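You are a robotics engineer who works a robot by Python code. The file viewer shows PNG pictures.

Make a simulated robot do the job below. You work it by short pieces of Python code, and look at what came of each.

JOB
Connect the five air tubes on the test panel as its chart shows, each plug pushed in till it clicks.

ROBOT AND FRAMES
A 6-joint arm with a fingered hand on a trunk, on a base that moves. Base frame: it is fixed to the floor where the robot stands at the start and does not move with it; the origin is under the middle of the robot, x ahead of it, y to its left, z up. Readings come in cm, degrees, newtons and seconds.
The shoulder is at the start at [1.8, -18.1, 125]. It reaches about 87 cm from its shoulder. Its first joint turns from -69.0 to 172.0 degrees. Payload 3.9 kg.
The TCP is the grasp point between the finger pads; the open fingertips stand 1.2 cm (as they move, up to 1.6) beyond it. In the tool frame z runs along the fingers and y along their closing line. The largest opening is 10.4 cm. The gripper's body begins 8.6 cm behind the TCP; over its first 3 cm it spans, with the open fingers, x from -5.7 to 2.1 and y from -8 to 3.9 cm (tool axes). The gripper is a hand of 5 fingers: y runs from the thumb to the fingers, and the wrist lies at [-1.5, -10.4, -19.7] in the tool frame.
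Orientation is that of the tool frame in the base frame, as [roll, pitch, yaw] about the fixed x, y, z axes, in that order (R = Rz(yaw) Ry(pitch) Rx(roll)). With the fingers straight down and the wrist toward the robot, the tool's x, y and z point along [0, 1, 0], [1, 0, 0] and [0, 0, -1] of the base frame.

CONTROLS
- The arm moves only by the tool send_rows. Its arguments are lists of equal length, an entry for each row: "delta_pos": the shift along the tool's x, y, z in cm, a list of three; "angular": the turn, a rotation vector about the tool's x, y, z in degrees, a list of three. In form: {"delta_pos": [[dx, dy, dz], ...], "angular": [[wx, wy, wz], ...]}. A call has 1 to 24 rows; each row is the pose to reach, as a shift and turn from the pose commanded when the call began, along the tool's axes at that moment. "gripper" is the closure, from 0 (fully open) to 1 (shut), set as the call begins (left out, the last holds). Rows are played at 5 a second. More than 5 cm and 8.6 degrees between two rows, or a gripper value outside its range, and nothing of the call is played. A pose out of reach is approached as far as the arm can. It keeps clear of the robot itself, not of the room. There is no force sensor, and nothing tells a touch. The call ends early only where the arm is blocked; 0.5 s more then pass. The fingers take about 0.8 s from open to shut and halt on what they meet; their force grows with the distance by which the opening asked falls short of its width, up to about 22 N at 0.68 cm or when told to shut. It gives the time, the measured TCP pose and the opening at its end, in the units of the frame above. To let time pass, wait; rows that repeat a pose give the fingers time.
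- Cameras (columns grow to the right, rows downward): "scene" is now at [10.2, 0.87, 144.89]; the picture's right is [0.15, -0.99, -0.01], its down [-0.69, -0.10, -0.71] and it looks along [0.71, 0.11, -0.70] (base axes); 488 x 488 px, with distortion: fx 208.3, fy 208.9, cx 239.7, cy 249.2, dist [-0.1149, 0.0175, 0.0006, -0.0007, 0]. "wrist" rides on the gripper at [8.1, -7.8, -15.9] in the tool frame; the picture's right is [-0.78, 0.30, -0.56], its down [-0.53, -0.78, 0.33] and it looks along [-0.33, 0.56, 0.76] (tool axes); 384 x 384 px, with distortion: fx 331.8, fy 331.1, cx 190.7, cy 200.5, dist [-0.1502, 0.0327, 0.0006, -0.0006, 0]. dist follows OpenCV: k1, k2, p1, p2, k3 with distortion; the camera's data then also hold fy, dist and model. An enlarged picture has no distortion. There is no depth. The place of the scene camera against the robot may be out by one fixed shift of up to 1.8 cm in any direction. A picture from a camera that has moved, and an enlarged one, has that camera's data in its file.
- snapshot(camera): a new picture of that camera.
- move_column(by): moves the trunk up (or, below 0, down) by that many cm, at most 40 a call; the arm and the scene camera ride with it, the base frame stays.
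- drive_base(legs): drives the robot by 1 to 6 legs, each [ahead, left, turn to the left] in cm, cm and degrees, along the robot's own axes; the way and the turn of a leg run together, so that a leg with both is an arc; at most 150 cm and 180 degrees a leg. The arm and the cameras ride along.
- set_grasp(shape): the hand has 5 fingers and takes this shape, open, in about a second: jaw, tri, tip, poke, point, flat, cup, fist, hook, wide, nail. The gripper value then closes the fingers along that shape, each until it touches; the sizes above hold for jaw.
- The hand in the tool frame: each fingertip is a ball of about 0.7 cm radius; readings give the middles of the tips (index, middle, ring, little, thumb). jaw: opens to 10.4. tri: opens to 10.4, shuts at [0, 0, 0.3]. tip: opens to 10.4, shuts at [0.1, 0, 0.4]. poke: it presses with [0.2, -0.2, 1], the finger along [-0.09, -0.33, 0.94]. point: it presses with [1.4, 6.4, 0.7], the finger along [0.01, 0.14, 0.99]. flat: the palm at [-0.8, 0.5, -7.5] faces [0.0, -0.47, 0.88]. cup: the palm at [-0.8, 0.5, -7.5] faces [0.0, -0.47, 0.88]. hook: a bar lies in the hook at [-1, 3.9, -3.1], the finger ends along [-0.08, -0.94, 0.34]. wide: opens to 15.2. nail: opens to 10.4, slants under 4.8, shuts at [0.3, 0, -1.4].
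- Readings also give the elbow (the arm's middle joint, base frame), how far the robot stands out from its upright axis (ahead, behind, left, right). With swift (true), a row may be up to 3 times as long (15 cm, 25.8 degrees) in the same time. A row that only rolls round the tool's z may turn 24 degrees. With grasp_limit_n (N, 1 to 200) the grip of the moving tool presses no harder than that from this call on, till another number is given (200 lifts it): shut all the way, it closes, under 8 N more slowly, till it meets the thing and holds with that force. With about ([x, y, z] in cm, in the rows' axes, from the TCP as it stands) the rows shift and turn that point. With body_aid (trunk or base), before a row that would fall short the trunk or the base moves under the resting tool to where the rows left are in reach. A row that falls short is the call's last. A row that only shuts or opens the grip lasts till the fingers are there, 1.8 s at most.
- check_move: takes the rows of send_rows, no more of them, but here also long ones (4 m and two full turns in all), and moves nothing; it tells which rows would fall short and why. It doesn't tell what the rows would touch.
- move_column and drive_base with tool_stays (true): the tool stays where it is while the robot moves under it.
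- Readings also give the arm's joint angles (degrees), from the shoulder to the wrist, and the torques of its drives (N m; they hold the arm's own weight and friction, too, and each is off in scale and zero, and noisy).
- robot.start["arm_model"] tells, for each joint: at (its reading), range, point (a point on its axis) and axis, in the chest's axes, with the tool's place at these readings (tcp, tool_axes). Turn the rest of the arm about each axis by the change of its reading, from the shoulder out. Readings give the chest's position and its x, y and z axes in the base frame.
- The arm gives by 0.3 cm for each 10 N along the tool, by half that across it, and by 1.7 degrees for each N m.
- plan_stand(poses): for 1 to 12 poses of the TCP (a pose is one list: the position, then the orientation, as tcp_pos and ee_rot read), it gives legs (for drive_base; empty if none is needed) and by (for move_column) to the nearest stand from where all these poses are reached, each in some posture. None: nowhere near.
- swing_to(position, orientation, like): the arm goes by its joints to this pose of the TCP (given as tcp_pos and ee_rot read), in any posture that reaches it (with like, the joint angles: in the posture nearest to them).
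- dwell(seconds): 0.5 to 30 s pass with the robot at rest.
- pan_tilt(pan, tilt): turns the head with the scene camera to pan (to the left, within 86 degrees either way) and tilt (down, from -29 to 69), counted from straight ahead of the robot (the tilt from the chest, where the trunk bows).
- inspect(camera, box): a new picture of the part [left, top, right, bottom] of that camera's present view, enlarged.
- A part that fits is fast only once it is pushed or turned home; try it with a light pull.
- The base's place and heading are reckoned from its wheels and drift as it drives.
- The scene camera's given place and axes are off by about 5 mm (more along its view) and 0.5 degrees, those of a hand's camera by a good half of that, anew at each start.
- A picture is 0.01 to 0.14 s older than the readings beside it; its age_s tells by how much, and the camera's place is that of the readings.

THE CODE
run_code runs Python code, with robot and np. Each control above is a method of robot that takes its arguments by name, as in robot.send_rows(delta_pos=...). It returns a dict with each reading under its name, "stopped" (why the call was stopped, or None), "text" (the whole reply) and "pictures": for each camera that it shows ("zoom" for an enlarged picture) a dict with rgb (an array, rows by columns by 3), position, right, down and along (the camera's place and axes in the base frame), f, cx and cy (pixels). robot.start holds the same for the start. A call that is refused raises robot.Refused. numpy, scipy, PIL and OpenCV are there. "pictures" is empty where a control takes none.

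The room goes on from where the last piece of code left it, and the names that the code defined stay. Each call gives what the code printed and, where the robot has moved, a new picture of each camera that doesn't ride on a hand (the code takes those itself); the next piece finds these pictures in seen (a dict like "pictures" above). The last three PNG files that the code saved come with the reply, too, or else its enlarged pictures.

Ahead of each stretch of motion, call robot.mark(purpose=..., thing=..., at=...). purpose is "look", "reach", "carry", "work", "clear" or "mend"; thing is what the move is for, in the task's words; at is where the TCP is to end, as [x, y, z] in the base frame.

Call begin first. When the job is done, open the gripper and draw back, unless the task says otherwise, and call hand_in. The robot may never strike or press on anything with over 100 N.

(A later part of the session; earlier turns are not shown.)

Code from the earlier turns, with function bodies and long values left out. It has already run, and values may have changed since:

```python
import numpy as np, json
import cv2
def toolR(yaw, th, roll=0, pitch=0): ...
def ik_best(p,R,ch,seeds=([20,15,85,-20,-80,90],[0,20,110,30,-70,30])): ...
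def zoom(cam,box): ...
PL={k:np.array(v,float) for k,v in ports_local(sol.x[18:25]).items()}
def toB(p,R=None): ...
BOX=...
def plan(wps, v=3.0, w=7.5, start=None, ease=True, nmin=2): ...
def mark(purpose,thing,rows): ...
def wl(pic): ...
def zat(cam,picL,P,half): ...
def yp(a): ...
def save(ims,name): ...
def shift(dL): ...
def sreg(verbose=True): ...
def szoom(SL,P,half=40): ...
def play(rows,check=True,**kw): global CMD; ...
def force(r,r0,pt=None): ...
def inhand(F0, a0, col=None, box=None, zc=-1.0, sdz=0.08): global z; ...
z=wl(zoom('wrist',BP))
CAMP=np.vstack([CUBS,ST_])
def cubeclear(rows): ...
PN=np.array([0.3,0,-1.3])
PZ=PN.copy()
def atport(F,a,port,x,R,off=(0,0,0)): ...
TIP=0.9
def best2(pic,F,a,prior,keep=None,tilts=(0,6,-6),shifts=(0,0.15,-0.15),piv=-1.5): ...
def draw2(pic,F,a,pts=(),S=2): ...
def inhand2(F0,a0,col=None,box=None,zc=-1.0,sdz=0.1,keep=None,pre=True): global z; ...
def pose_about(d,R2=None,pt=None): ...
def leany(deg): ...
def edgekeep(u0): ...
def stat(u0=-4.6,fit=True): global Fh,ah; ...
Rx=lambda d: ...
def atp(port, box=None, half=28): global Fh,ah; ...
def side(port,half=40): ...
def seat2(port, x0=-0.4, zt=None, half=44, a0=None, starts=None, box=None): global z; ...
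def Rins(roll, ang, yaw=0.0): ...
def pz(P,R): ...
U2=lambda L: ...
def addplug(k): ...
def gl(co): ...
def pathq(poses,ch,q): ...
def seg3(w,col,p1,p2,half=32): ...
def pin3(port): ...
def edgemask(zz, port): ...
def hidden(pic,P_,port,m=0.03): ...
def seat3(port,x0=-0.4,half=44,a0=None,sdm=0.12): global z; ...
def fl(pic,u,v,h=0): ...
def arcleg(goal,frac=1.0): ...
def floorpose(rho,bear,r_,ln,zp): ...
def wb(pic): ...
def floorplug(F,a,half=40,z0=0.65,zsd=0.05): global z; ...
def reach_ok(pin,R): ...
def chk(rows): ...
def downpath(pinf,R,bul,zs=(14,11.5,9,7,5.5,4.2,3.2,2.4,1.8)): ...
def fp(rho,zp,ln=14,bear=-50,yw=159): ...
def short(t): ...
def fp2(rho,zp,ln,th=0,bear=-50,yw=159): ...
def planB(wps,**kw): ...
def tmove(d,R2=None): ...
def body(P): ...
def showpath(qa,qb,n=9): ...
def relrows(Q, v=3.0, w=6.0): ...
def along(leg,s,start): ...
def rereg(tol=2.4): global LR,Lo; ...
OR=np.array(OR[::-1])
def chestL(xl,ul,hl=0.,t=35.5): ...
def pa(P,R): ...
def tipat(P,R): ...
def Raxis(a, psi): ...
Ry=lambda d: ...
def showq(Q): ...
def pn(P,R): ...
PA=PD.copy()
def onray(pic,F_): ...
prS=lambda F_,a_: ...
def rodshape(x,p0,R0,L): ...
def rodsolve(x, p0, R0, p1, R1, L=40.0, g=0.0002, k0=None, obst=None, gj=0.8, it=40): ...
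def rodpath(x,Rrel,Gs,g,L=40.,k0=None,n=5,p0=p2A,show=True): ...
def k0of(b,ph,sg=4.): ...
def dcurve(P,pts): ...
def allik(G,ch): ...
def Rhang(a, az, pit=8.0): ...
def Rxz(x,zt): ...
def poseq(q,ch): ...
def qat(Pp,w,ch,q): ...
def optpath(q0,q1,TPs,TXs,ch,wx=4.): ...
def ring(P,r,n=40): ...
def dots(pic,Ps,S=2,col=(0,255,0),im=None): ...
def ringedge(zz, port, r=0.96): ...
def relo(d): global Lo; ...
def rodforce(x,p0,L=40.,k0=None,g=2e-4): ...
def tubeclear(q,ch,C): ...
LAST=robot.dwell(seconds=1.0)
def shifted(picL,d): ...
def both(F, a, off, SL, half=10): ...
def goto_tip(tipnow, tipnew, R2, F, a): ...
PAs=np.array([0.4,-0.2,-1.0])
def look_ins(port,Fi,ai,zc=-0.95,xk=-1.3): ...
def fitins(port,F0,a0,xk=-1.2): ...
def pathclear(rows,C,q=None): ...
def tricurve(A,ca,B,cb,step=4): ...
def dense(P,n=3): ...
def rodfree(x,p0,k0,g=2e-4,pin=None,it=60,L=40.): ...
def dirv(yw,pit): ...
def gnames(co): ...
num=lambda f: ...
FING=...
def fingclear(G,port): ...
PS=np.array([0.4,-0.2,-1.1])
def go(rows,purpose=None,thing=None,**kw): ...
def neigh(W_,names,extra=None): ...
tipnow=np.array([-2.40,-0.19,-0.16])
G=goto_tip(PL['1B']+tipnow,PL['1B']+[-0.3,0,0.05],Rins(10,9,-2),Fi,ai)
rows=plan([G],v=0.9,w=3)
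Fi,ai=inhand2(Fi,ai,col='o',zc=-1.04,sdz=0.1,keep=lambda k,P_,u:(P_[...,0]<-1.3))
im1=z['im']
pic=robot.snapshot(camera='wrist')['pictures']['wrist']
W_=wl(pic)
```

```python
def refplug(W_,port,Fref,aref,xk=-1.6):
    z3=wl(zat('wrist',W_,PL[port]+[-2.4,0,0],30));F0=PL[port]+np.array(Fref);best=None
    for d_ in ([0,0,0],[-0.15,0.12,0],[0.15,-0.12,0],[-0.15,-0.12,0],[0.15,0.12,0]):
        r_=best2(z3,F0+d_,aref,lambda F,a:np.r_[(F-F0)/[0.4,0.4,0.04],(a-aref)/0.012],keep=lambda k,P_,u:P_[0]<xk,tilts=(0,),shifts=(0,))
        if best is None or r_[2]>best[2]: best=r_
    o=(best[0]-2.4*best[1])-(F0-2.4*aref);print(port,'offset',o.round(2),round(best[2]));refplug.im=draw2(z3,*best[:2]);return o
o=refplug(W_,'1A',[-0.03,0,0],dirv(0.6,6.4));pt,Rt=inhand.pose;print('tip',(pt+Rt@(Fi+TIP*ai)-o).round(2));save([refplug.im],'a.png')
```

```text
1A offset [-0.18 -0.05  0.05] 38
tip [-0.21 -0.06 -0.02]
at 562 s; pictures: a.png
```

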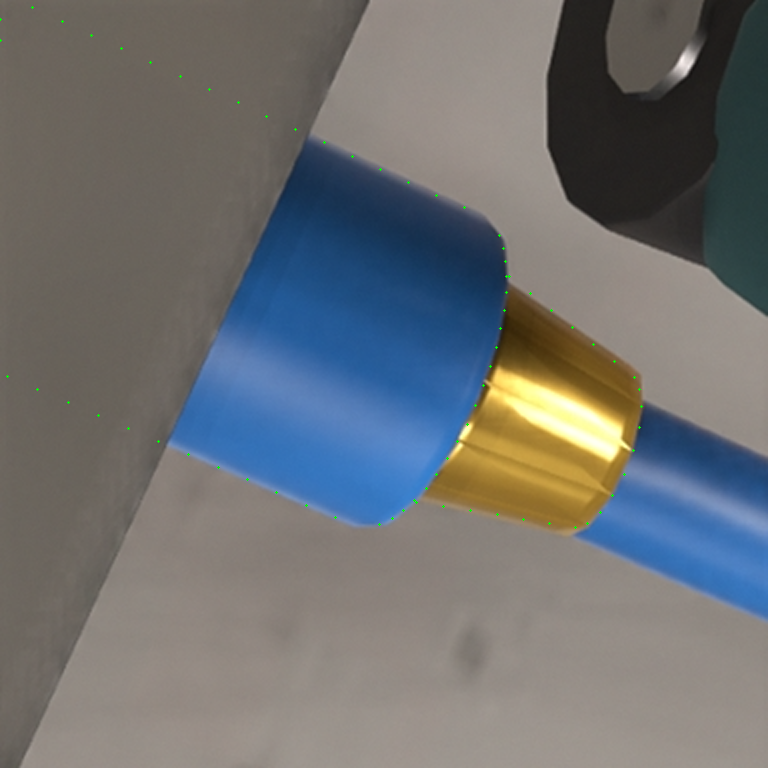

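```python
T0q=np.array(LAST['joint torques'])
rows=[shift([0.22,0.03,0.02]),shift([0.42,0.04,0.05]),shift([0.42,0.04,0.05])];mark('work','orange tube plug into 1B',rows);play(rows,check=False)
print('force',force(LAST,T0q))
def look2(port,Fi,ai,ref=('1A',[-0.03,0,0],dirv(0.6,6.4)),xk=-1.45):
    Fi,ai=fitins(port,Fi,ai,xk=xk);pt,Rt=inhand.pose;o=refplug(wl(robot.snapshot(camera='wrist')['pictures']['wrist']),*ref) if ref else np.zeros(3);a_=Rt@ai;F_=pt+Rt@Fi-o-PL[port]
    print('F',F_.round(2),'tip',(F_+TIP*a_).round(2),'pinch',(F_-1.8*a_).round(2),'force',force(LAST,T0q)[0],LAST['fingertips'][0],LAST['fingertips'][4]);save([fitins.im],'a.png');return Fi,ai
Fi,ai=look2('1B',Fi,ai)
```

```text
t 563.3 pinch [-2.87  0.15 -0.19] err [-0.39  0.12  0.13] [-0.2  0.2 -0.5] gap 0.68 q [ 52.   6.  37. -23. -79.  91.] stopped None
force (array([ 3.2, -0.5, -0.7]), array([-0.6,  0.1,  0.5, -0.1,  0.1, -0.1]))
tool F [ 2.07 -0.08 -0.9 ] [ 0.998  0.048 -0.044] score 28 axis at pinch [ 0.46 -0.16 -0.83] local F [-0.92  0.07 -0.18] [-3.1 10.9]
1A offset [-0.17  0.01  0.08] 33
F [-0.75  0.07 -0.26] tip [ 0.13  0.02 -0.09] pinch [-2.52  0.17 -0.6 ] force [ 3.2 -0.5 -0.7] [0.42, 0.89, -1.34] [0.33, -1.24, -1.49]
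at 564 s; pictures: scene, a.png
```

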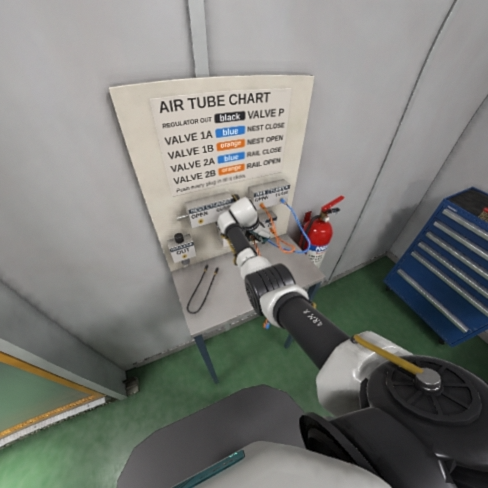

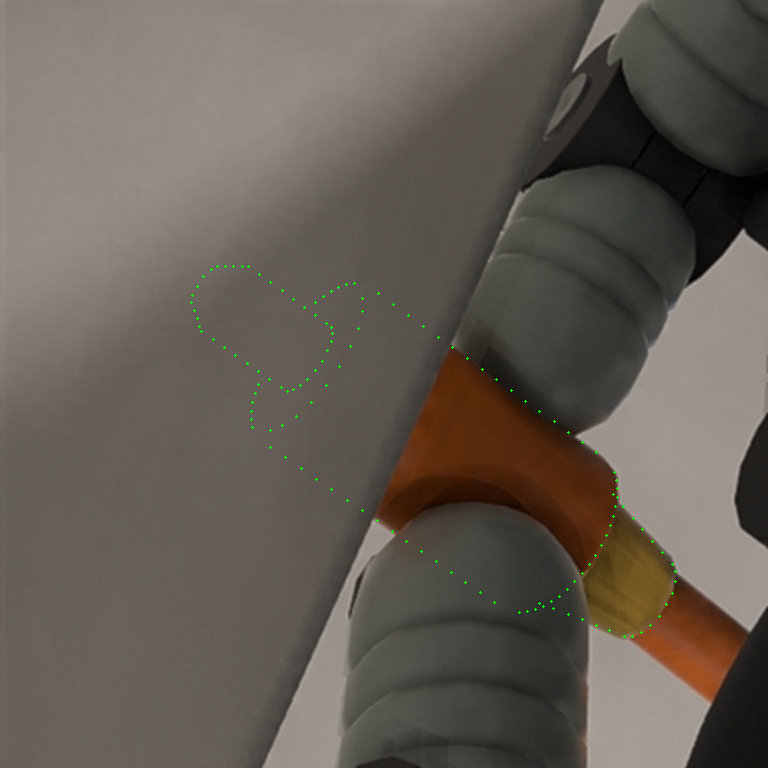

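```python
rows=plan([pose_about([0.03,-0.1,0.6],leany(3),PAs)],v=0.25,w=1.5,ease=False);rows+=[rows[-1]];print(cubeclear(rows));play(rows,check=False,grasp_limit_n=11)
Fi,ai=look2('1B',[2.05,-0.1,-0.65],[0.98,0.02,0.18])
```

```text
(0.2634185348221232, 'nest')
t 564.5 pinch [-2.52 -0.11  0.08] err [-0.06 -0.05 -0.19] [-0.1  0.3 -0.2] gap 0.53 q [ 49.   6.  43. -22. -80.  91.] stopped None
tool F [ 1.96 -0.16 -0.56] [ 0.995 -0.018  0.096] score 37 axis at pinch [ 0.46 -0.13 -0.7 ] local F [-0.98  0.   -0.13] [1.5 6.7]
1A offset [-0.24  0.03  0.06] 39
F [-0.74 -0.03 -0.2 ] tip [ 0.15 -0.   -0.09] pinch [-2.53 -0.07 -0.41] force [0.  2.7 3.1] [0.47, 0.89, -1.31] [0.18, -1.32, -1.45]
at 565 s; pictures: scene, a.png
```

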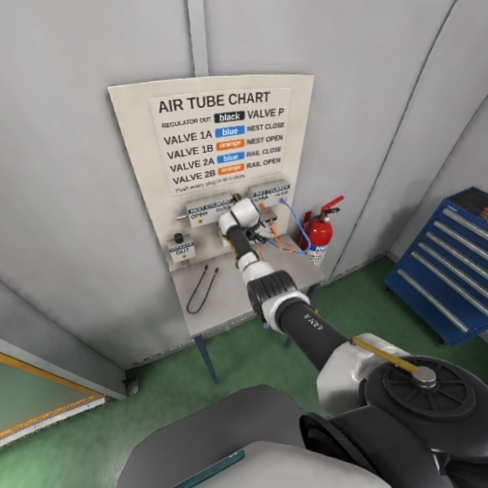

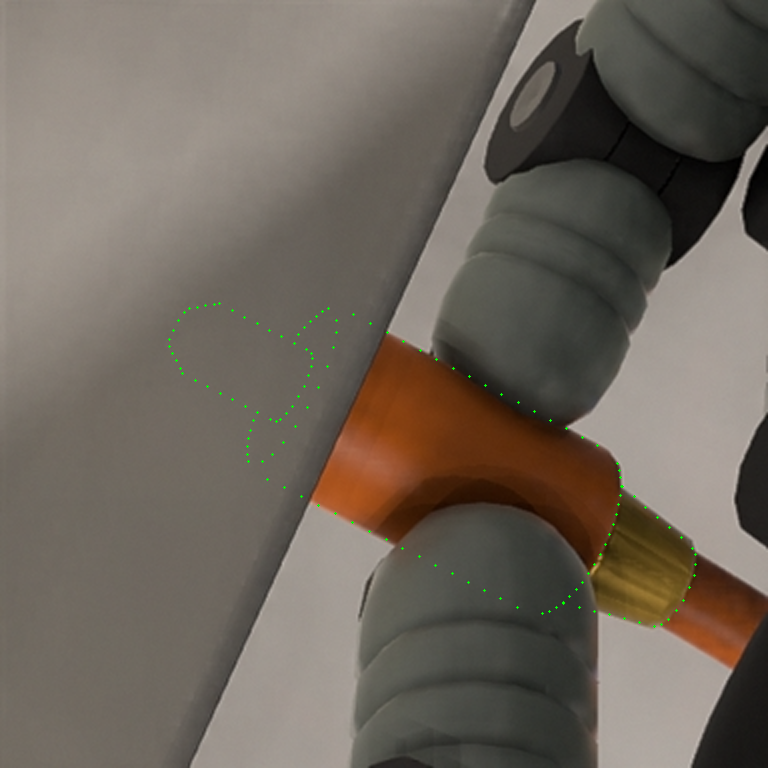

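```python
rows=[shift([0.22,0.0,-0.03]),shift([0.45,0.0,-0.05]),shift([0.45,0.0,-0.05])];print(cubeclear(rows));play(rows,check=False,grasp_limit_n=12)
Fi,ai=look2('1B',Fi,ai,xk=-1.5)
```

```text
(0.3850410656978589, 'nest')
t 565.2 pinch [-2.38 -0.2   0.08] err [-0.37 -0.13 -0.14] [-0.2  0.2 -0.3] gap 0.52 q [ 50.   6.  40. -23. -78.  92.] stopped None
tool F [ 1.87 -0.17 -0.55] [ 0.995 -0.038  0.092] score 34 axis at pinch [ 0.46 -0.12 -0.67] local F [-0.8  -0.07 -0.09] [2.6 7. ]
1A offset [-0.19 -0.03  0.09] 35
F [-0.61 -0.05 -0.18] tip [ 0.28 -0.01 -0.07] pinch [-2.4  -0.13 -0.4 ] force [5.3 2.4 1.7] [0.47, 0.89, -1.31] [0.18, -1.32, -1.45]
at 565 s; pictures: scene, a.png
```

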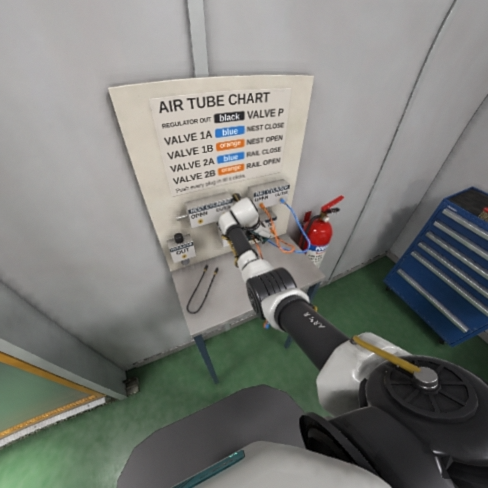

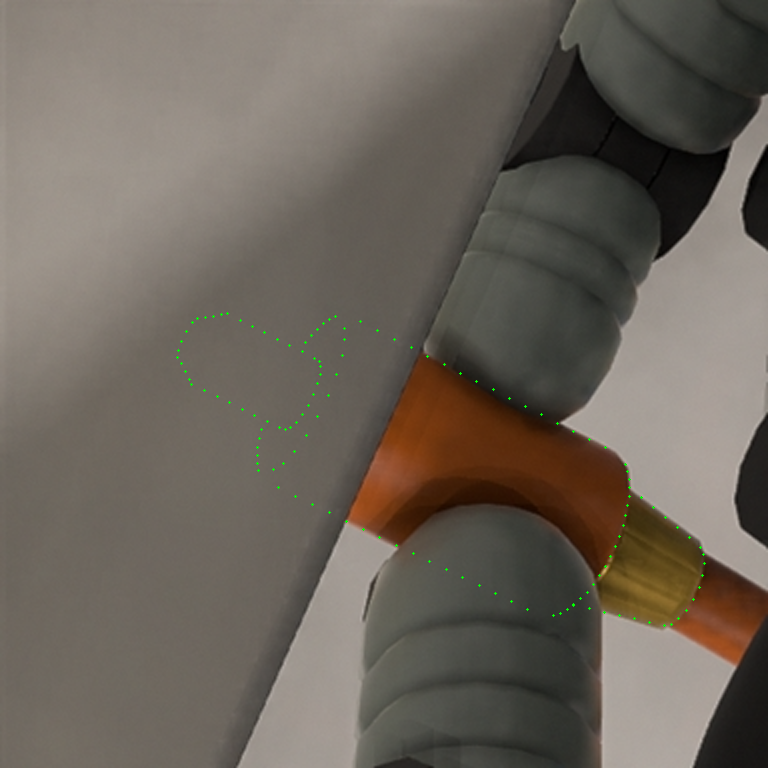

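```python
rows=[shift([0.2,0.03,-0.04]),shift([0.38,0.06,-0.08]),shift([0.38,0.06,-0.08])];print(cubeclear(rows));play(rows,check=False,grasp_limit_n=14)
Fi,ai=look2('1B',Fi,ai,xk=-1.6)
```

```text
(0.3250410656978602, 'nest')
t 566.0 pinch [-2.25 -0.03  0.06] err [-0.62 -0.02 -0.08] [-0.1  0.1 -0.2] gap 0.56 q [ 51.   6.  39. -23. -78.  92.] stopped None
tool F [ 1.66 -0.12 -0.56] [ 0.997 -0.009  0.08 ] score 33 axis at pinch [ 0.46 -0.11 -0.66] local F [-0.75  0.01 -0.27] [0.9 7.5]
1A offset [-0.16  0.02  0.07] 38
F [-0.59 -0.01 -0.34] tip [ 0.31  0.   -0.23] pinch [-2.37 -0.04 -0.58] force [ 9.7  0.2 -1.6] [0.33, 0.88, -1.27] [0.18, -1.32, -1.45]
at 566 s; pictures: scene, a.png
```

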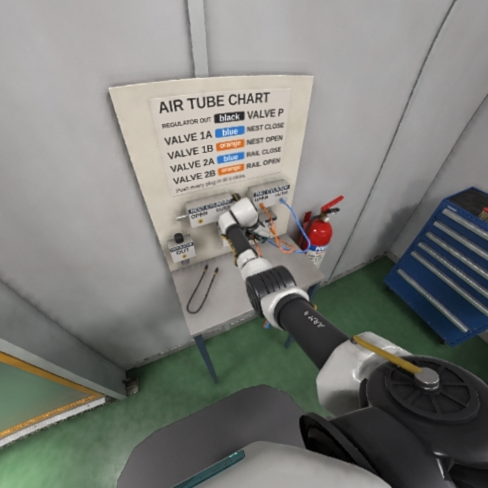

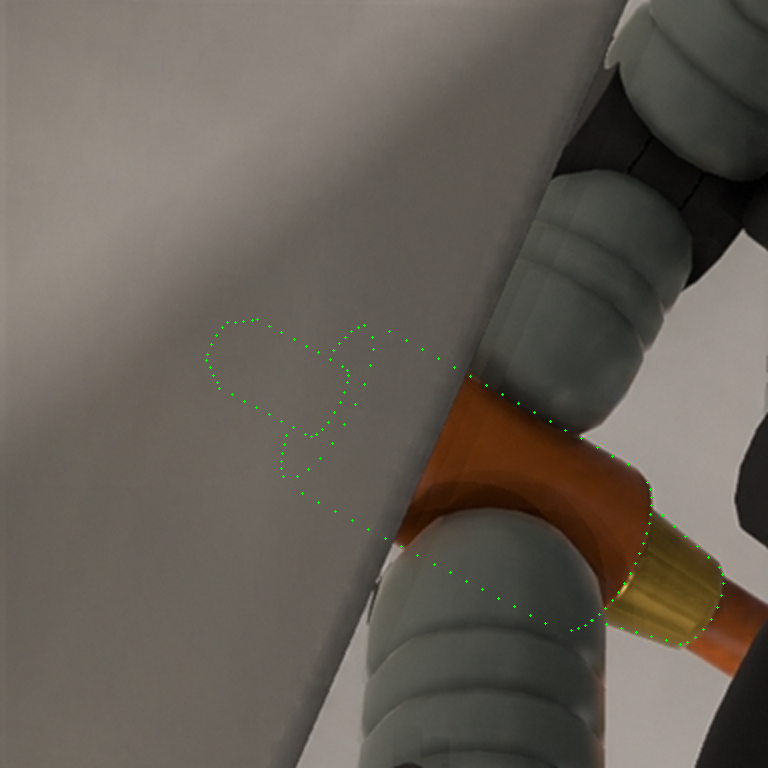

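```python
rows=[shift([0,0,0.15]),shift([0.0,0,0.3]),shift([0.0,0,0.3])];play(rows,check=False)
Fi,ai=look2('1B',Fi,[0.99,0,0.15],xk=-1.6)
```

```text
t 566.6 pinch [-2.03 -0.03  0.21] err [-0.4  -0.02 -0.23] [-0.   0.1 -0.2] gap 0.56 q [ 51.   6.  39. -23. -78.  92.] stopped None
tool F [ 1.6  -0.1  -0.54] [0.991 0.007 0.133] score 33 axis at pinch [ 0.46 -0.11 -0.69] local F [-0.66  0.07 -0.12] [0.5 4.3]
1A offset [-0.16  0.07  0.06] 39
F [-0.5   0.   -0.18] tip [ 0.4   0.01 -0.12] pinch [-2.29 -0.01 -0.32] force [4.8 2.5 2.7] [0.32, 0.89, -1.24] [0.18, -1.32, -1.45]
at 567 s; pictures: scene, a.png
```

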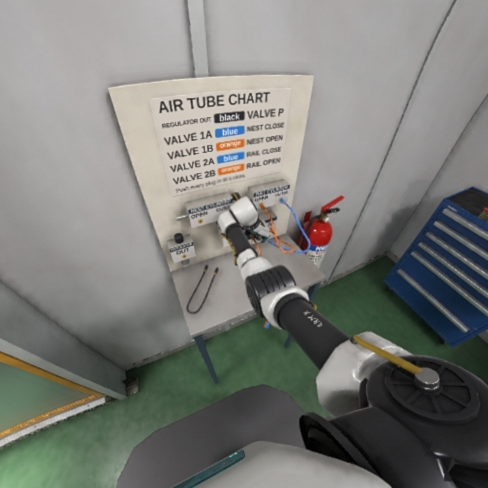

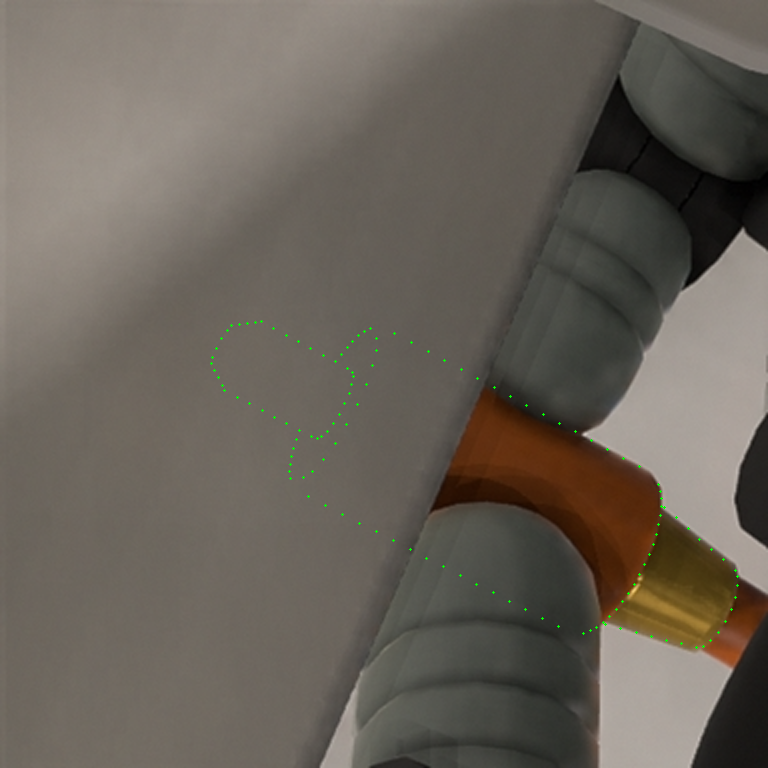

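```python
G=pose_about([-1.05,0,-0.62],leany(1.5),PAs)
play([shift([-0.25,0,-0.2])],check=False)
rows=[shift([0,0,0])]*2+plan([G],v=0.35,w=1.5);print(cubeclear(rows));play(rows,check=False,gripper=0.83)
Fi,ai=look2('1B',[2.35,-0.1,-0.95],[0.99,0,0.12],xk=-1.3)
```

```text
t 567.4 pinch [-2.11  0.02  0.37] err [-0.22  0.03  0.13] [-0.   0.  -0.1] gap 0.56 q [ 51.   6.  40. -23. -78.  92.] stopped None
(0.3250410656978602, 'nest')
t 570.0 pinch [-2.56  0.14 -0.07] err [0.13 0.14 0.11] [-0.4  0.  -0. ] gap 1.8 q [ 47.   6.  46. -22. -79.  92.] stopped None
tool F [ 2.39 -0.01 -0.72] [0.993 0.036 0.114] score 51 axis at pinch [ 0.46 -0.08 -0.94] local F [-0.58  0.06 -0.03] [-1.4  6.8]
1A offset [-0.13  0.    0.02] 29
F [-0.45  0.06 -0.05] tip [0.44 0.03 0.05] pinch [-2.24  0.1  -0.26] force [-0.8 -2.5 -3.9] [0.35, 1.58, -1.41] [0.26, -1.76, -1.49]
at 570 s; pictures: scene, a.png
```

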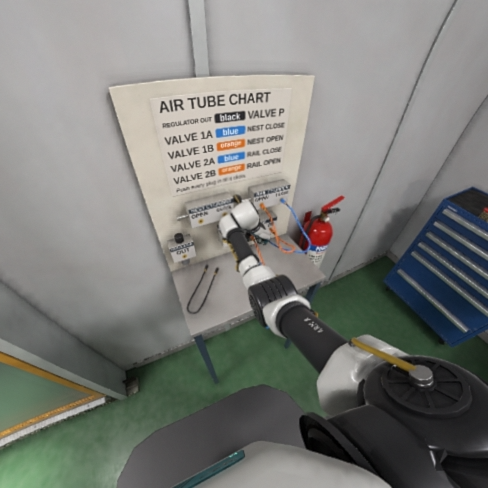

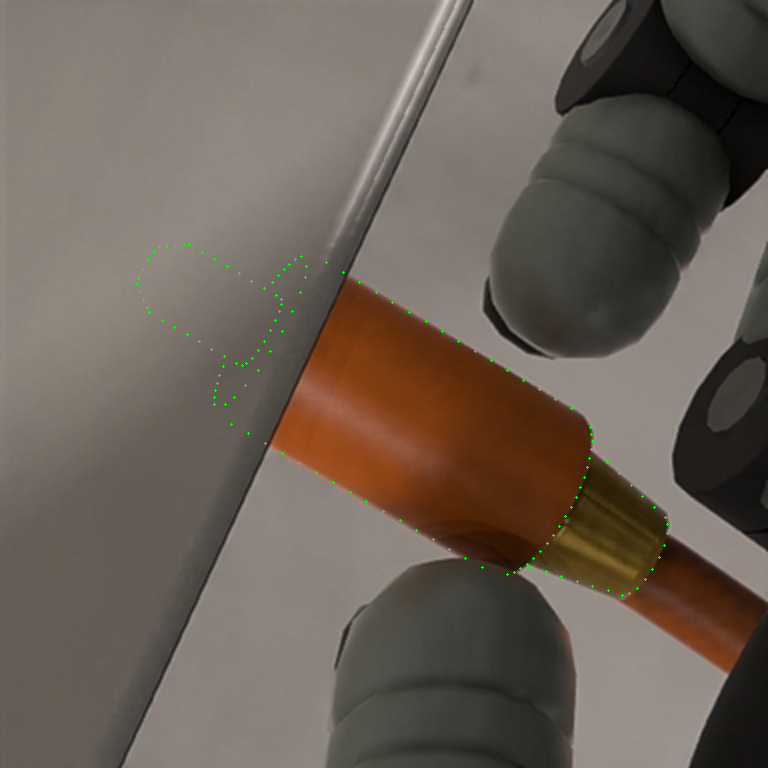

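```python
play([shift([0,0,-0.27])]*4,check=False,gripper=1.0,grasp_limit_n=18)
Fi,ai=look2('1B',[2.39,-0.1,-0.95],[0.99,0,0.12],xk=-1.3)
```

```text
t 571.2 pinch [-2.69  0.07 -0.42] err [-0.    0.08  0.03] [-0.1  0.  -0.2] gap 0.75 q [ 47.   6.  45. -22. -79.  92.] stopped None
tool F [ 2.48 -0.09 -1.02] [0.996 0.012 0.092] score 42 axis at pinch [ 0.46 -0.11 -1.21] local F [-0.63  0.08 -0.14] [-0.4  8.1]
1A offset [-0.15  0.06  0.04] 36
F [-0.48  0.02 -0.18] tip [ 0.41  0.01 -0.05] pinch [-2.26  0.03 -0.43] force [-2.9 -0.  -1.3] [0.47, 0.84, -1.4] [0.28, -1.34, -1.65]
at 571 s; pictures: scene, a.png
```

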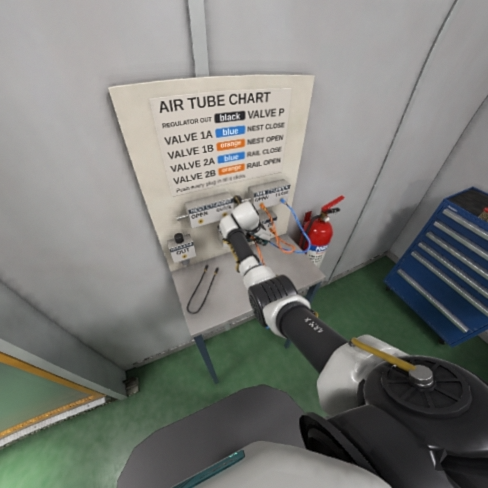

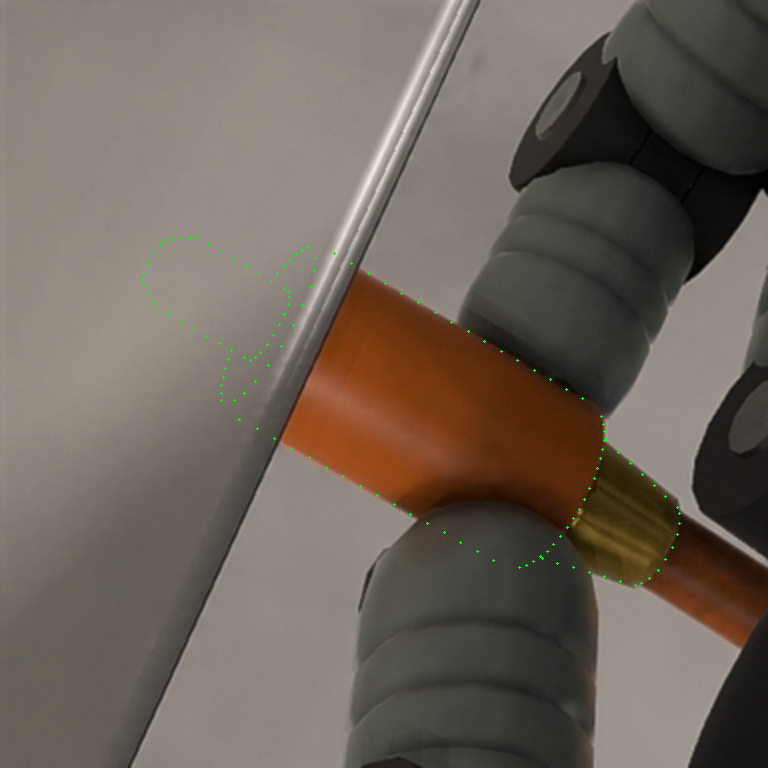

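```python
rows=[shift([0.1,0,0.25]),shift([0.25,0,0.45]),shift([0.6,0.02,0.48]),shift([1.0,0.05,0.48]),shift([1.3,0.07,0.48]),shift([1.3,0.07,0.48])];print(cubeclear(rows))
play(rows,check=False)
Fi,ai=look2('1B',[2.25,-0.12,-0.85],[0.98,0,0.2],xk=-1.5)
```

```text
(0.2940554176967023, 'nest')
t 573.0 pinch [-2.02 -0.04 -0.14] err [-0.63 -0.11 -0.17] [-0.3  0.2 -0.5] gap 0.68 q [ 51.   6.  39. -23. -76.  93.] stopped None
tool F [ 2.04 -0.14 -0.79] [ 0.983 -0.062  0.173] score 31 axis at pinch [ 0.46 -0.04 -1.07] local F [-0.16  0.02 -0.02] [4.4 4.1]
1A offset [-0.1   0.04  0.08] 33
F [-0.05 -0.02 -0.1 ] tip [ 0.84  0.05 -0.03] pinch [-1.84 -0.16 -0.23] force [9.5 2.3 0.8] [0.47, 0.84, -1.4] [-0.04, -1.2, -1.6]
at 573 s; pictures: scene, a.png
```

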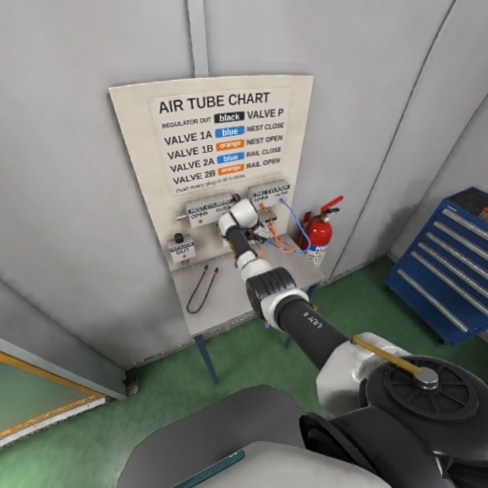

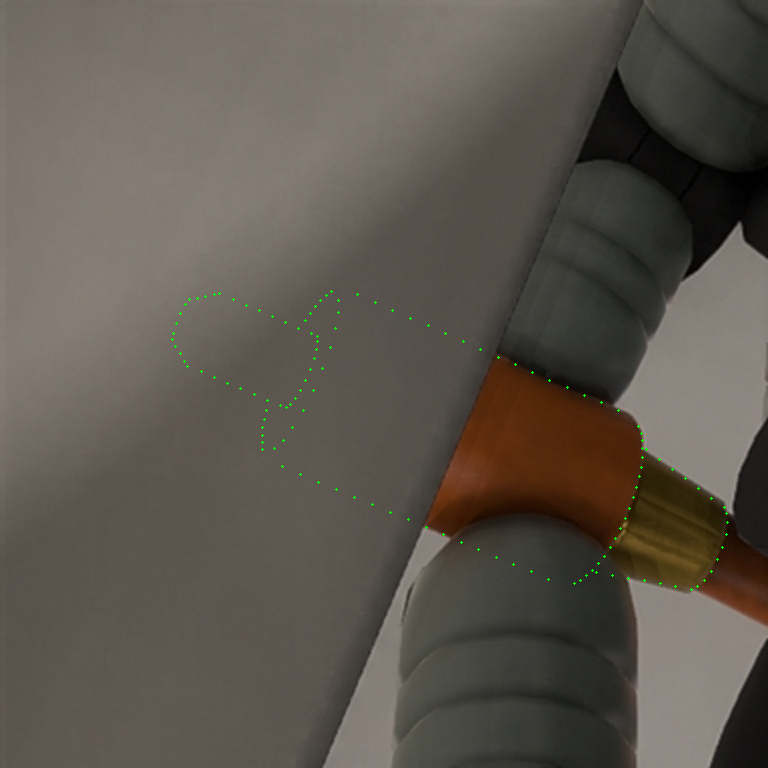

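```python
rows=[shift([-0.6,0,-0.05]),shift([-1.1,-0.05,-0.1]),shift([-1.45,-0.05,-0.12]),shift([-1.45,-0.05,-0.12])];mark('work','light pull on the plug in 1B',rows)
play(rows,check=False)
Fi,ai=look2('1B',[2.55,-0.12,-0.85],[0.98,0,0.2],xk=-1.3)
```

```text
t 574.1 pinch [-2.39  0.04 -0.12] err [ 0.45  0.03 -0.03] [-0.  -0.   0.1] gap 0.63 q [ 47.   6.  46. -22. -79.  92.] stopped None
tool F [ 2.45 -0.02 -0.81] [0.986 0.033 0.163] score 37 axis at pinch [ 0.46 -0.09 -1.14] local F [-0.33  0.04  0.1 ] [-0.6  4. ]
1A offset [-0.25  0.01  0.08] 36
F [-0.08  0.03  0.02] tip [0.82 0.02 0.09] pinch [-1.87  0.05 -0.1 ] force [-12.6   1.3   1.2] [0.47, 0.84, -1.4] [0.31, -1.27, -1.56]
at 574 s; pictures: scene, a.png
```

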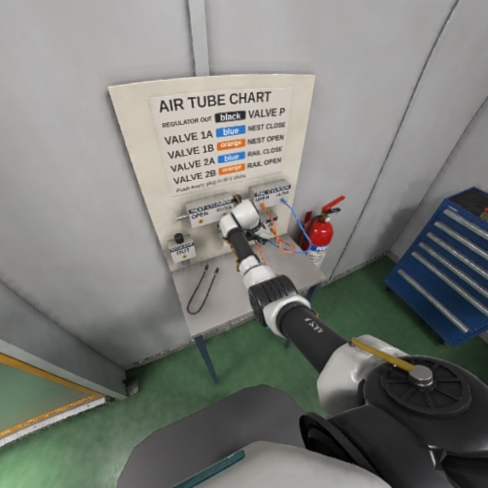

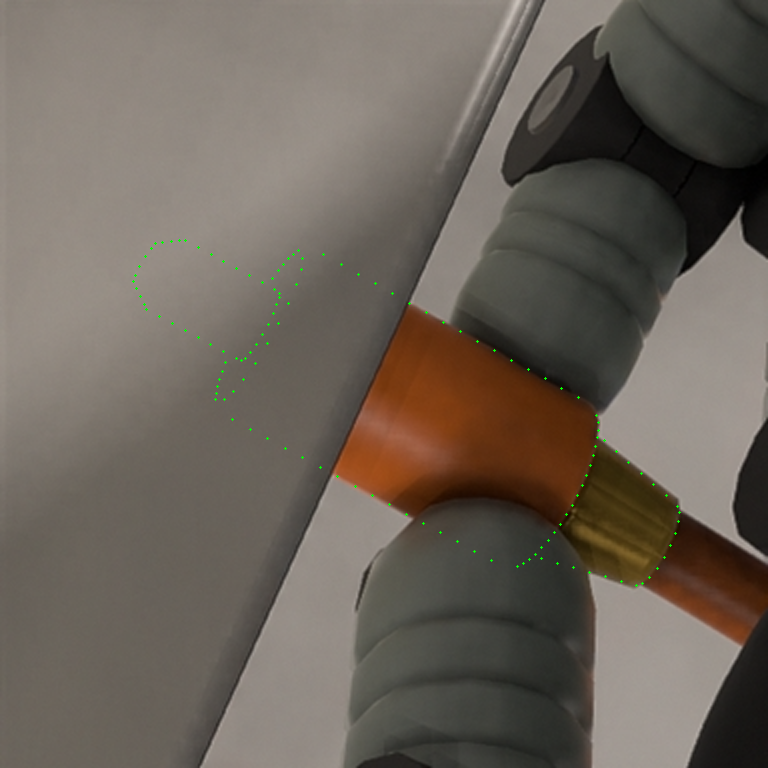

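```python
rows=[shift([0.35,0,0]),shift([0.45,0,0.1]),shift([0.45,0,0.3])];mark('clear','plug in 1B',rows);play(rows,check=False,gripper=0.8)
addplug('1B')
Ws=[pose_about([-1.5,0,1.5],leany(1),PAs),pn([-7.5,1.5,3.5],Rins(9,18)),pn([-11,7,7],toolR(8,18,3))]
rows=plan(Ws,v=2.6,w=6);print(cubeclear(rows),pathclear(rows,OR));go(rows,'clear','plug in 1B')
SL=sreg();zz=szoom(SL,[-15,18,-10],52);save([cv2.resize(zz['rgb'],(976,976),interpolation=cv2.INTER_CUBIC)],'a.png')
cand={'tubeF':pn([-12.5,25.3,-10.9],toolR(-35,8,-2.5)),'K1':pn([-10.5,19,-10.7],toolR(-22,9,-2.5)),'REG-12':pa(PL['REG']+[-2,0,0],Rins(-12,13)),'REG10':pa(PL['REG']+[-2,0,0],Rins(10,13)),'P':pa(PL['P']+[-2,0,0],Rins(-30,20))}
for xl,ul,t in [(-66,37,45.6),(-66,50,45.6),(-66,58,45.6),(-66,66,45.6),(-66,58,35.5),(-70,58,35.5),(-66,66,35.5)]:
    c_=chestL(xl,ul,0,t);out=[]
    for k_,G in cand.items():
        q,er=ik_best(*toB(*G),c_,seeds=[[25,20,85,-10,-85,70],[50,0,60,-40,-90,100]]);out.append((k_,q.round(0).astype(int).tolist() if er<0.1 else None))
    print(xl,ul,t,out)
```

```text
t 575.1 pinch [-2.42  0.16  0.3 ] err [-0.03  0.15  0.09] [-0.2  0.  -0.2] gap 2.33 q [ 48.   6.  45. -22. -79.  92.] stopped None
(0.3882677201796133, 'nest') ((0.3, 'palm'), (5.3, 'little'))
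rows 7 clear (-0.4, 'cam', 'nest') margin 20 err 0.00 maxdq 11 q2max 7 q [ 29.  -2.  88. -34. -95.  80.] OK
t 577.6 pinch [-11.05   7.14   7.32] err [-0.05  0.13  0.32] [-0.2 -0.1 -0.3] gap 2.31 q [ 29.  -3.  88. -35. -95.  80.] stopped None
scene reg ['NO', 'REG'] [ 0.05 -0.04  0.07] [ 0.24 -0.05  0.18] rms 0.63
-66 37 45.6 [('tubeF', None), ('K1', [53, -15, 6, -45, -84, 143]), ('REG-12', None), ('REG10', [54, -21, 29, -41, -83, 117]), ('P', [46, -9, 23, -79, -75, 125])]
-66 50 45.6 [('tubeF', [53, -9, 10, -38, -89, 146]), ('K1', [45, -4, 25, -41, -83, 128]), ('REG-12', [50, -13, 27, -59, -81, 115]), ('REG10', [48, -9, 44, -34, -84, 103]), ('P', [45, 3, 26, -73, -65, 121])]
-66 58 45.6 [('tubeF', [51, -2, 13, -36, -86, 139]), ('K1', [48, 4, 18, -38, -76, 125]), ('REG-12', [48, -6, 33, -55, -77, 108]), ('REG10', [48, -1, 45, -28, -82, 97]), ('P', [50, 11, 13, -74, -56, 126])]
-66 66 45.6 [('tubeF', None), ('K1', None), ('REG-12', [49, 2, 32, -50, -72, 105]), ('REG10', [50, 7, 40, -22, -77, 93]), ('P', None)]
-66 58 35.5 [('tubeF', [43, -2, 51, -39, -108, 122]), ('K1', [42, 5, 53, -36, -97, 108]), ('REG-12', [49, -7, 53, -54, -90, 93]), ('REG10', [52, -1, 60, -28, -98, 89]), ('P', [44, 11, 48, -59, -67, 99])]
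-70 58 35.5 [('tubeF', [54, -2, 30, -37, -101, 128]), ('K1', [53, 4, 33, -37, -90, 114]), ('REG-12', [60, -6, 33, -53, -84, 100]), ('REG10', [61, -1, 41, -27, -89, 94]), ('P', [56, 10, 25, -65, -62, 109])]
-66 66 35.5 [('tubeF', [45, 6, 47, -33, -103, 118]), ('K1', [45, 13, 45, -31, -91, 106]), ('REG-12', [50, 2, 53, -47, -86, 89]), ('REG10', [53, 8, 56, -21, -94, 86]), ('P', [49, 19, 36, -56, -58, 101])]
at 578 s; pictures: scene, a.png
```

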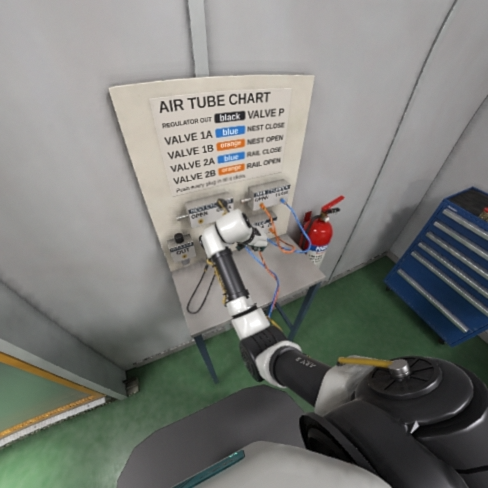

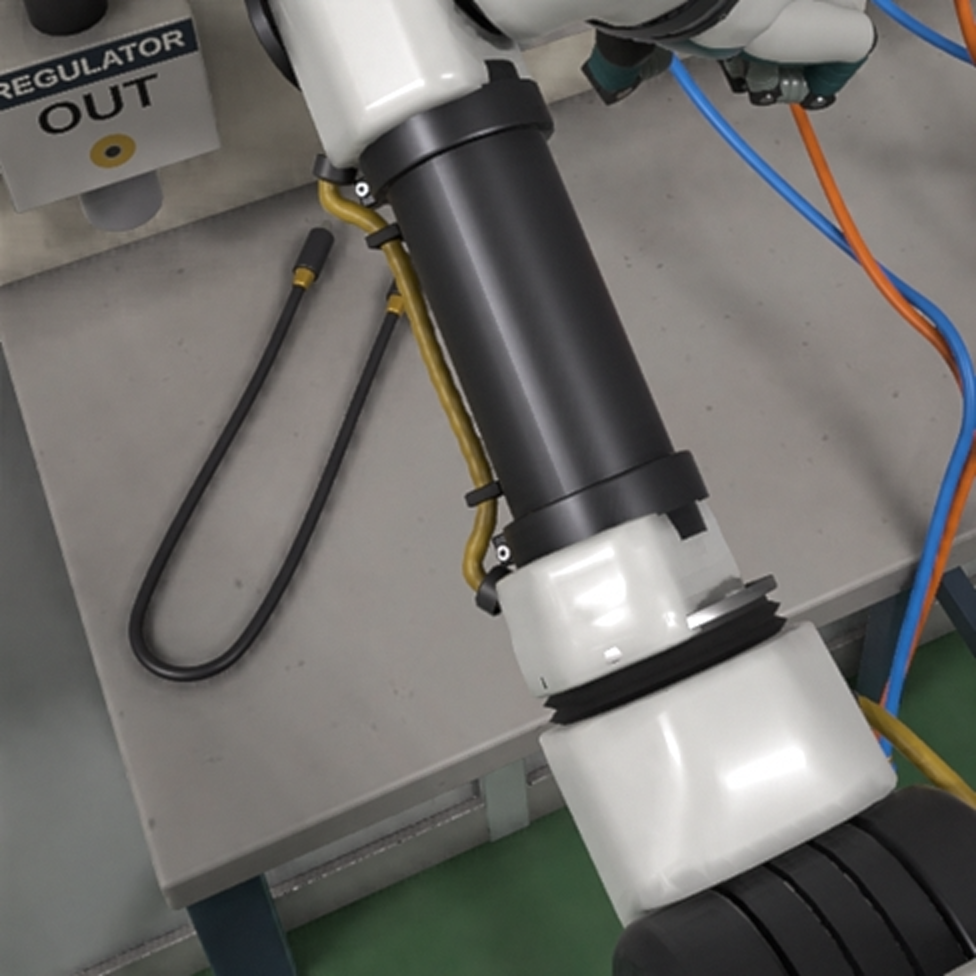

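```python
import inspect as _i
SL=sreg()
s=robot.snapshot(camera='scene')['pictures']['scene']
z1=zoom('scene',[60,100,400,440])
w=robot.snapshot(camera='wrist')['pictures']['wrist']
save([cv2.resize(s['rgb'],None,fx=2,fy=2,interpolation=cv2.INTER_CUBIC),cv2.resize(w['rgb'],None,fx=2,fy=2,interpolation=cv2.INTER_CUBIC)],'a.png')
print(z1['rgb'].shape)
print(LAST['text'])
print(BOX); print(PN,PA,PZ,PAs,TIP)
```

```text
scene reg ['NO', 'REG'] [ 0.05 -0.03  0.07] [ 0.24 -0.05  0.18] rms 0.63
(488, 488, 3)
clock: 577.6
tcp_pos: [57.42, 14.98, 103.34]
ee_rot: [-176.8, -18.2, 0.1]
finger_gap: 2.31
shape: nail
fingertips: [[0.28, 1.76, -1.42], [-0.9, -0.48, -4.74], [-2.51, -0.75, -5.61], [-3.61, -0.88, -6.27], [0.3, -1.85, -1.51]]
joint angles: [29.3, -3.3, 0.0, 88.3, -35.3, -94.9, 80.0]
joint torques: [13.62, -1.0, -1.18, 6.55, -1.41, 0.29, -0.17]
elbow: [23.56, 32.29, 107.67]
joints allow a turn about the tool's z of: [40.0, -190.0]
trunk travel left (down, up): [-45.6, 0.1]
robot x, y, heading: [5.85, 50.32, -6.3]
stands out: [56.3, 30.8, 28.4, 36.2]
chest position: [2.65, 50.51, 135.1]
chest axes: [[0.9945, -0.1044, -0.0013], [0.1044, 0.9945, 0.002], [0.0011, -0.0021, 1.0]]
head pan, tilt: [-25.1, 45.0]
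{'panel': (array([  4.992, -24.   , -12.48 ]), array([ 8.64, 35.52, 76.8 ])), 'valve': (array([  0.   , -12.096,  -2.112]), array([ 5.76 , 12.096,  6.24 ])), 'nest': (array([ 0. ,  7.5, 11.9]), array([ 5.7 , 23.5 , 19.85])), 'rail': (array([  0. , -16.5,  11.9]), array([ 5.7 , -0.6 , 19.85])), 'reg': (array([ 0.   , 24.   , -2.112]), array([ 5.76 , 32.928,  6.24 ])), 'knob': (array([ 0.96, 26.88, -6.72]), array([ 4.32, 30.24,  9.6 ])), 'table': (array([-25.44 , -23.424, -15.36 ]), array([  5.76 ,  35.424, -11.4  ])), 'ext': (array([ -9., -45., -45.]), array([  6., -27.,  -3.])), 'exthead': (array([ -6., -52.,  -4.]), array([  2., -30.,   7.])), 'rod1': (array([ 1.5, -1. , 14.9]), array([ 3.5,  3.5, 16.9])), 'rod2': (array([ 1.5, 23. , 14.9]), array([ 3.5, 27.6, 16.9])), 'plug1A': (array([-3.3 ,  4.15, -0.65]), array([0.  , 5.45, 0.65])), 'plug2B': (array([ -3.3 , -10.25,  -0.65]), array([ 0.  , -8.95,  0.65])), 'plugRO': (array([-3.3  , -4.652, 13.336]), array([ 0.   , -3.352, 14.636])), 'plug2A': (array([-3.3 , -5.45, -0.65]), array([ 0.  , -4.15,  0.65])), 'plugRC': (array([ -3.3  , -13.655,  13.336]), array([  0.   , -12.355,  14.636])), 'plug1B': (array([-3.3 , -0.65, -0.65]), array([0.  , 0.65, 0.65]))}
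[ 0.3  0.  -1.3] [ 0.46 -0.05 -1.35] [ 0.3  0.  -1.3] [ 0.4 -0.2 -1. ] 0.9
at 578 s; pictures: a.png
```

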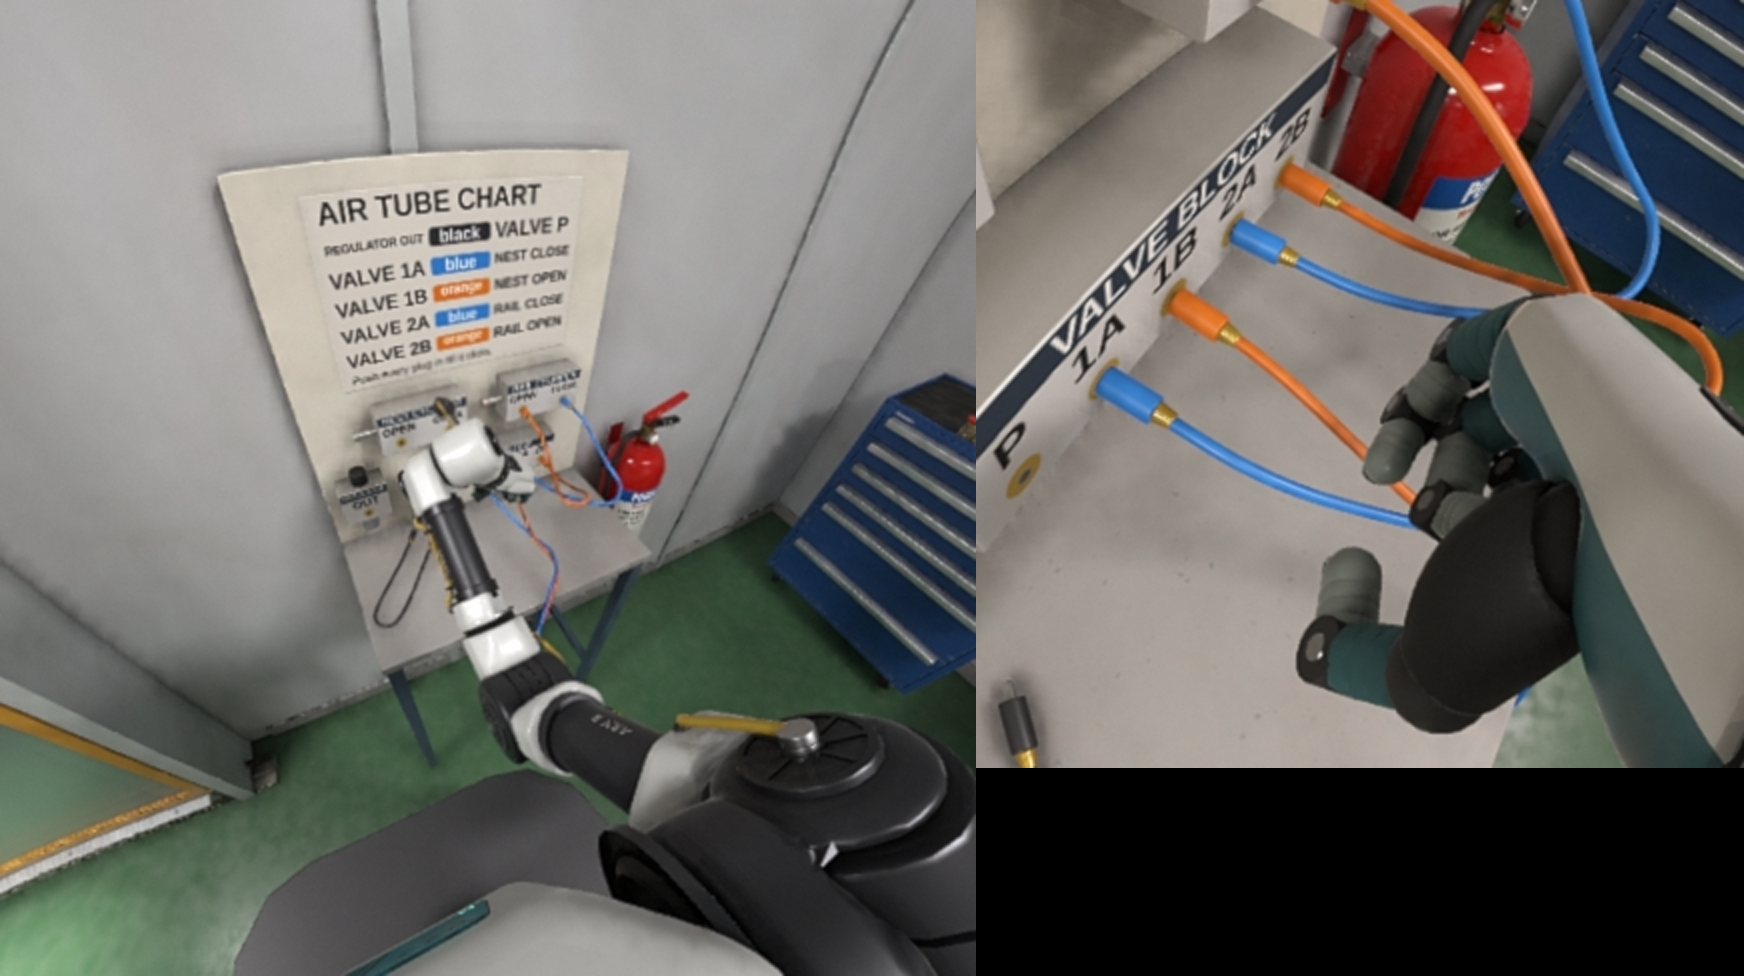

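```python
print(FING); print(CAMP)
za=szoom(SL,[-9,24,-11],45)
zb=szoom(SL,[-22,5,-11],60)
save([cv2.resize(za['rgb'],None,fx=2,fy=2,interpolation=cv2.INTER_CUBIC),cv2.resize(zb['rgb'],None,fx=2,fy=2,interpolation=cv2.INTER_CUBIC)],'a.png')
```

```text
[[ 0.5   3.97 -3.5   0.85]
 [ 0.5   3.   -2.75  0.8 ]
 [ 0.5   2.1  -2.    0.8 ]
 [-1.2   3.7  -3.5   0.85]
 [-2.9   3.5  -3.7   0.85]
 [ 0.7   3.6  -5.2   0.9 ]]
[[ 10.425  -8.394 -17.481]
 [ 10.242  -8.088 -17.062]
 [ 10.059  -7.783 -16.643]
 [  9.876  -7.477 -16.224]
 [  9.692  -7.171 -15.805]
 [ 10.131  -8.821 -17.298]
 [  9.948  -8.515 -16.879]
 [  9.765  -8.21  -16.46 ]
 [  9.582  -7.904 -16.041]
 [  9.398  -7.599 -15.622]
 [  9.837  -9.248 -17.115]
 [  9.654  -8.943 -16.696]
 [  9.471  -8.637 -16.277]
 [  9.288  -8.331 -15.858]
 [  9.105  -8.026 -15.439]
 [  9.543  -9.676 -16.931]
 [  9.36   -9.37  -16.512]
 [  9.177  -9.064 -16.093]
 [  8.994  -8.759 -15.675]
 [  8.811  -8.453 -15.256]
 [  9.249 -10.103 -16.748]
 [  9.066  -9.797 -16.329]
 [  8.883  -9.492 -15.91 ]
 [  8.7    -9.186 -15.491]
 [  8.517  -8.88  -15.072]
 [  9.998  -8.231 -17.787]
 [  9.815  -7.925 -17.368]
 [  9.631  -7.62  -16.949]
 [  9.448  -7.314 -16.53 ]
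 [  9.265  -7.008 -16.111]
 [  9.704  -8.658 -17.603]
 [  8.971  -7.436 -15.928]
 [  9.41   -9.085 -17.42 ]
 [  8.677  -7.863 -15.744]
 [  9.116  -9.513 -17.237]
 [  8.383  -8.29  -15.561]
 [  8.822  -9.94  -17.054]
 [  8.639  -9.634 -16.635]
 [  8.456  -9.329 -16.216]
 [  8.273  -9.023 -15.797]
 [  8.089  -8.717 -15.378]
 [  9.571  -8.068 -18.092]
 [  9.387  -7.762 -17.673]
 [  9.204  -7.457 -17.254]
 [  9.021  -7.151 -16.835]
 [  8.838  -6.845 -16.416]
 [  9.277  -8.495 -17.909]
 [  8.544  -7.273 -16.233]
 [  8.983  -8.923 -17.726]
 [  8.25   -7.7   -16.05 ]
 [  8.689  -9.35  -17.543]
 [  7.956  -8.127 -15.867]
 [  8.395  -9.777 -17.36 ]
 [  8.212  -9.471 -16.941]
 [  8.028  -9.166 -16.522]
 [  7.845  -8.86  -16.103]
 [  7.662  -8.555 -15.684]
 [  9.143  -7.905 -18.398]
 [  8.96   -7.599 -17.979]
 [  8.777  -7.294 -17.56 ]
 [  8.594  -6.988 -17.141]
 [  8.411  -6.683 -16.722]
 [  8.849  -8.332 -18.215]
 [  8.117  -7.11  -16.539]
 [  8.555  -8.76  -18.032]
 [  7.823  -7.537 -16.356]
 [  8.261  -9.187 -17.848]
 [  7.529  -7.964 -16.172]
 [  7.968  -9.614 -17.665]
 [  7.784  -9.309 -17.246]
 [  7.601  -9.003 -16.827]
 [  7.418  -8.697 -16.408]
 [  7.235  -8.392 -15.989]
 [  8.716  -7.742 -18.703]
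 [  8.533  -7.437 -18.285]
 [  8.35   -7.131 -17.866]
 [  8.167  -6.825 -17.447]
 [  7.983  -6.52  -17.028]
 [  8.422  -8.169 -18.52 ]
 [  8.239  -7.864 -18.101]
 [  8.056  -7.558 -17.682]
 [  7.873  -7.253 -17.263]
 [  7.689  -6.947 -16.844]
 [  8.128  -8.597 -18.337]
 [  7.945  -8.291 -17.918]
 [  7.762  -7.985 -17.499]
 [  7.579  -7.68  -17.08 ]
 [  7.395  -7.374 -16.661]
 [  7.834  -9.024 -18.154]
 [  7.651  -8.718 -17.735]
 [  7.468  -8.413 -17.316]
 [  7.285  -8.107 -16.897]
 [  7.102  -7.801 -16.478]
 [  7.54   -9.451 -17.971]
 [  7.357  -9.146 -17.552]
 [  7.174  -8.84  -17.133]
 [  6.991  -8.534 -16.714]
 [  6.808  -8.229 -16.295]
 [  7.616  -7.761 -16.888]
 [  7.616  -8.861 -16.888]
 [  7.616  -8.311 -16.338]
 [  7.616  -8.311 -17.438]
 [  6.616  -7.761 -16.888]
 [  6.616  -8.861 -16.888]
 [  6.616  -8.311 -16.338]
 [  6.616  -8.311 -17.438]
 [  5.616  -7.761 -16.888]
 [  5.616  -8.861 -16.888]
 [  5.616  -8.311 -16.338]
 [  5.616  -8.311 -17.438]
 [  4.616  -7.761 -16.888]
 [  4.616  -8.861 -16.888]
 [  4.616  -8.311 -16.338]
 [  4.616  -8.311 -17.438]
 [  3.616  -7.761 -16.888]
 [  3.616  -8.861 -16.888]
 [  3.616  -8.311 -16.338]
 [  3.616  -8.311 -17.438]
 [  2.616  -7.761 -16.888]
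 [  2.616  -8.861 -16.888]
 [  2.616  -8.311 -16.338]
 [  2.616  -8.311 -17.438]
 [  1.616  -7.761 -16.888]
 [  1.616  -8.861 -16.888]
 [  1.616  -8.311 -16.338]
 [  1.616  -8.311 -17.438]]
at 578 s; pictures: a.png
```

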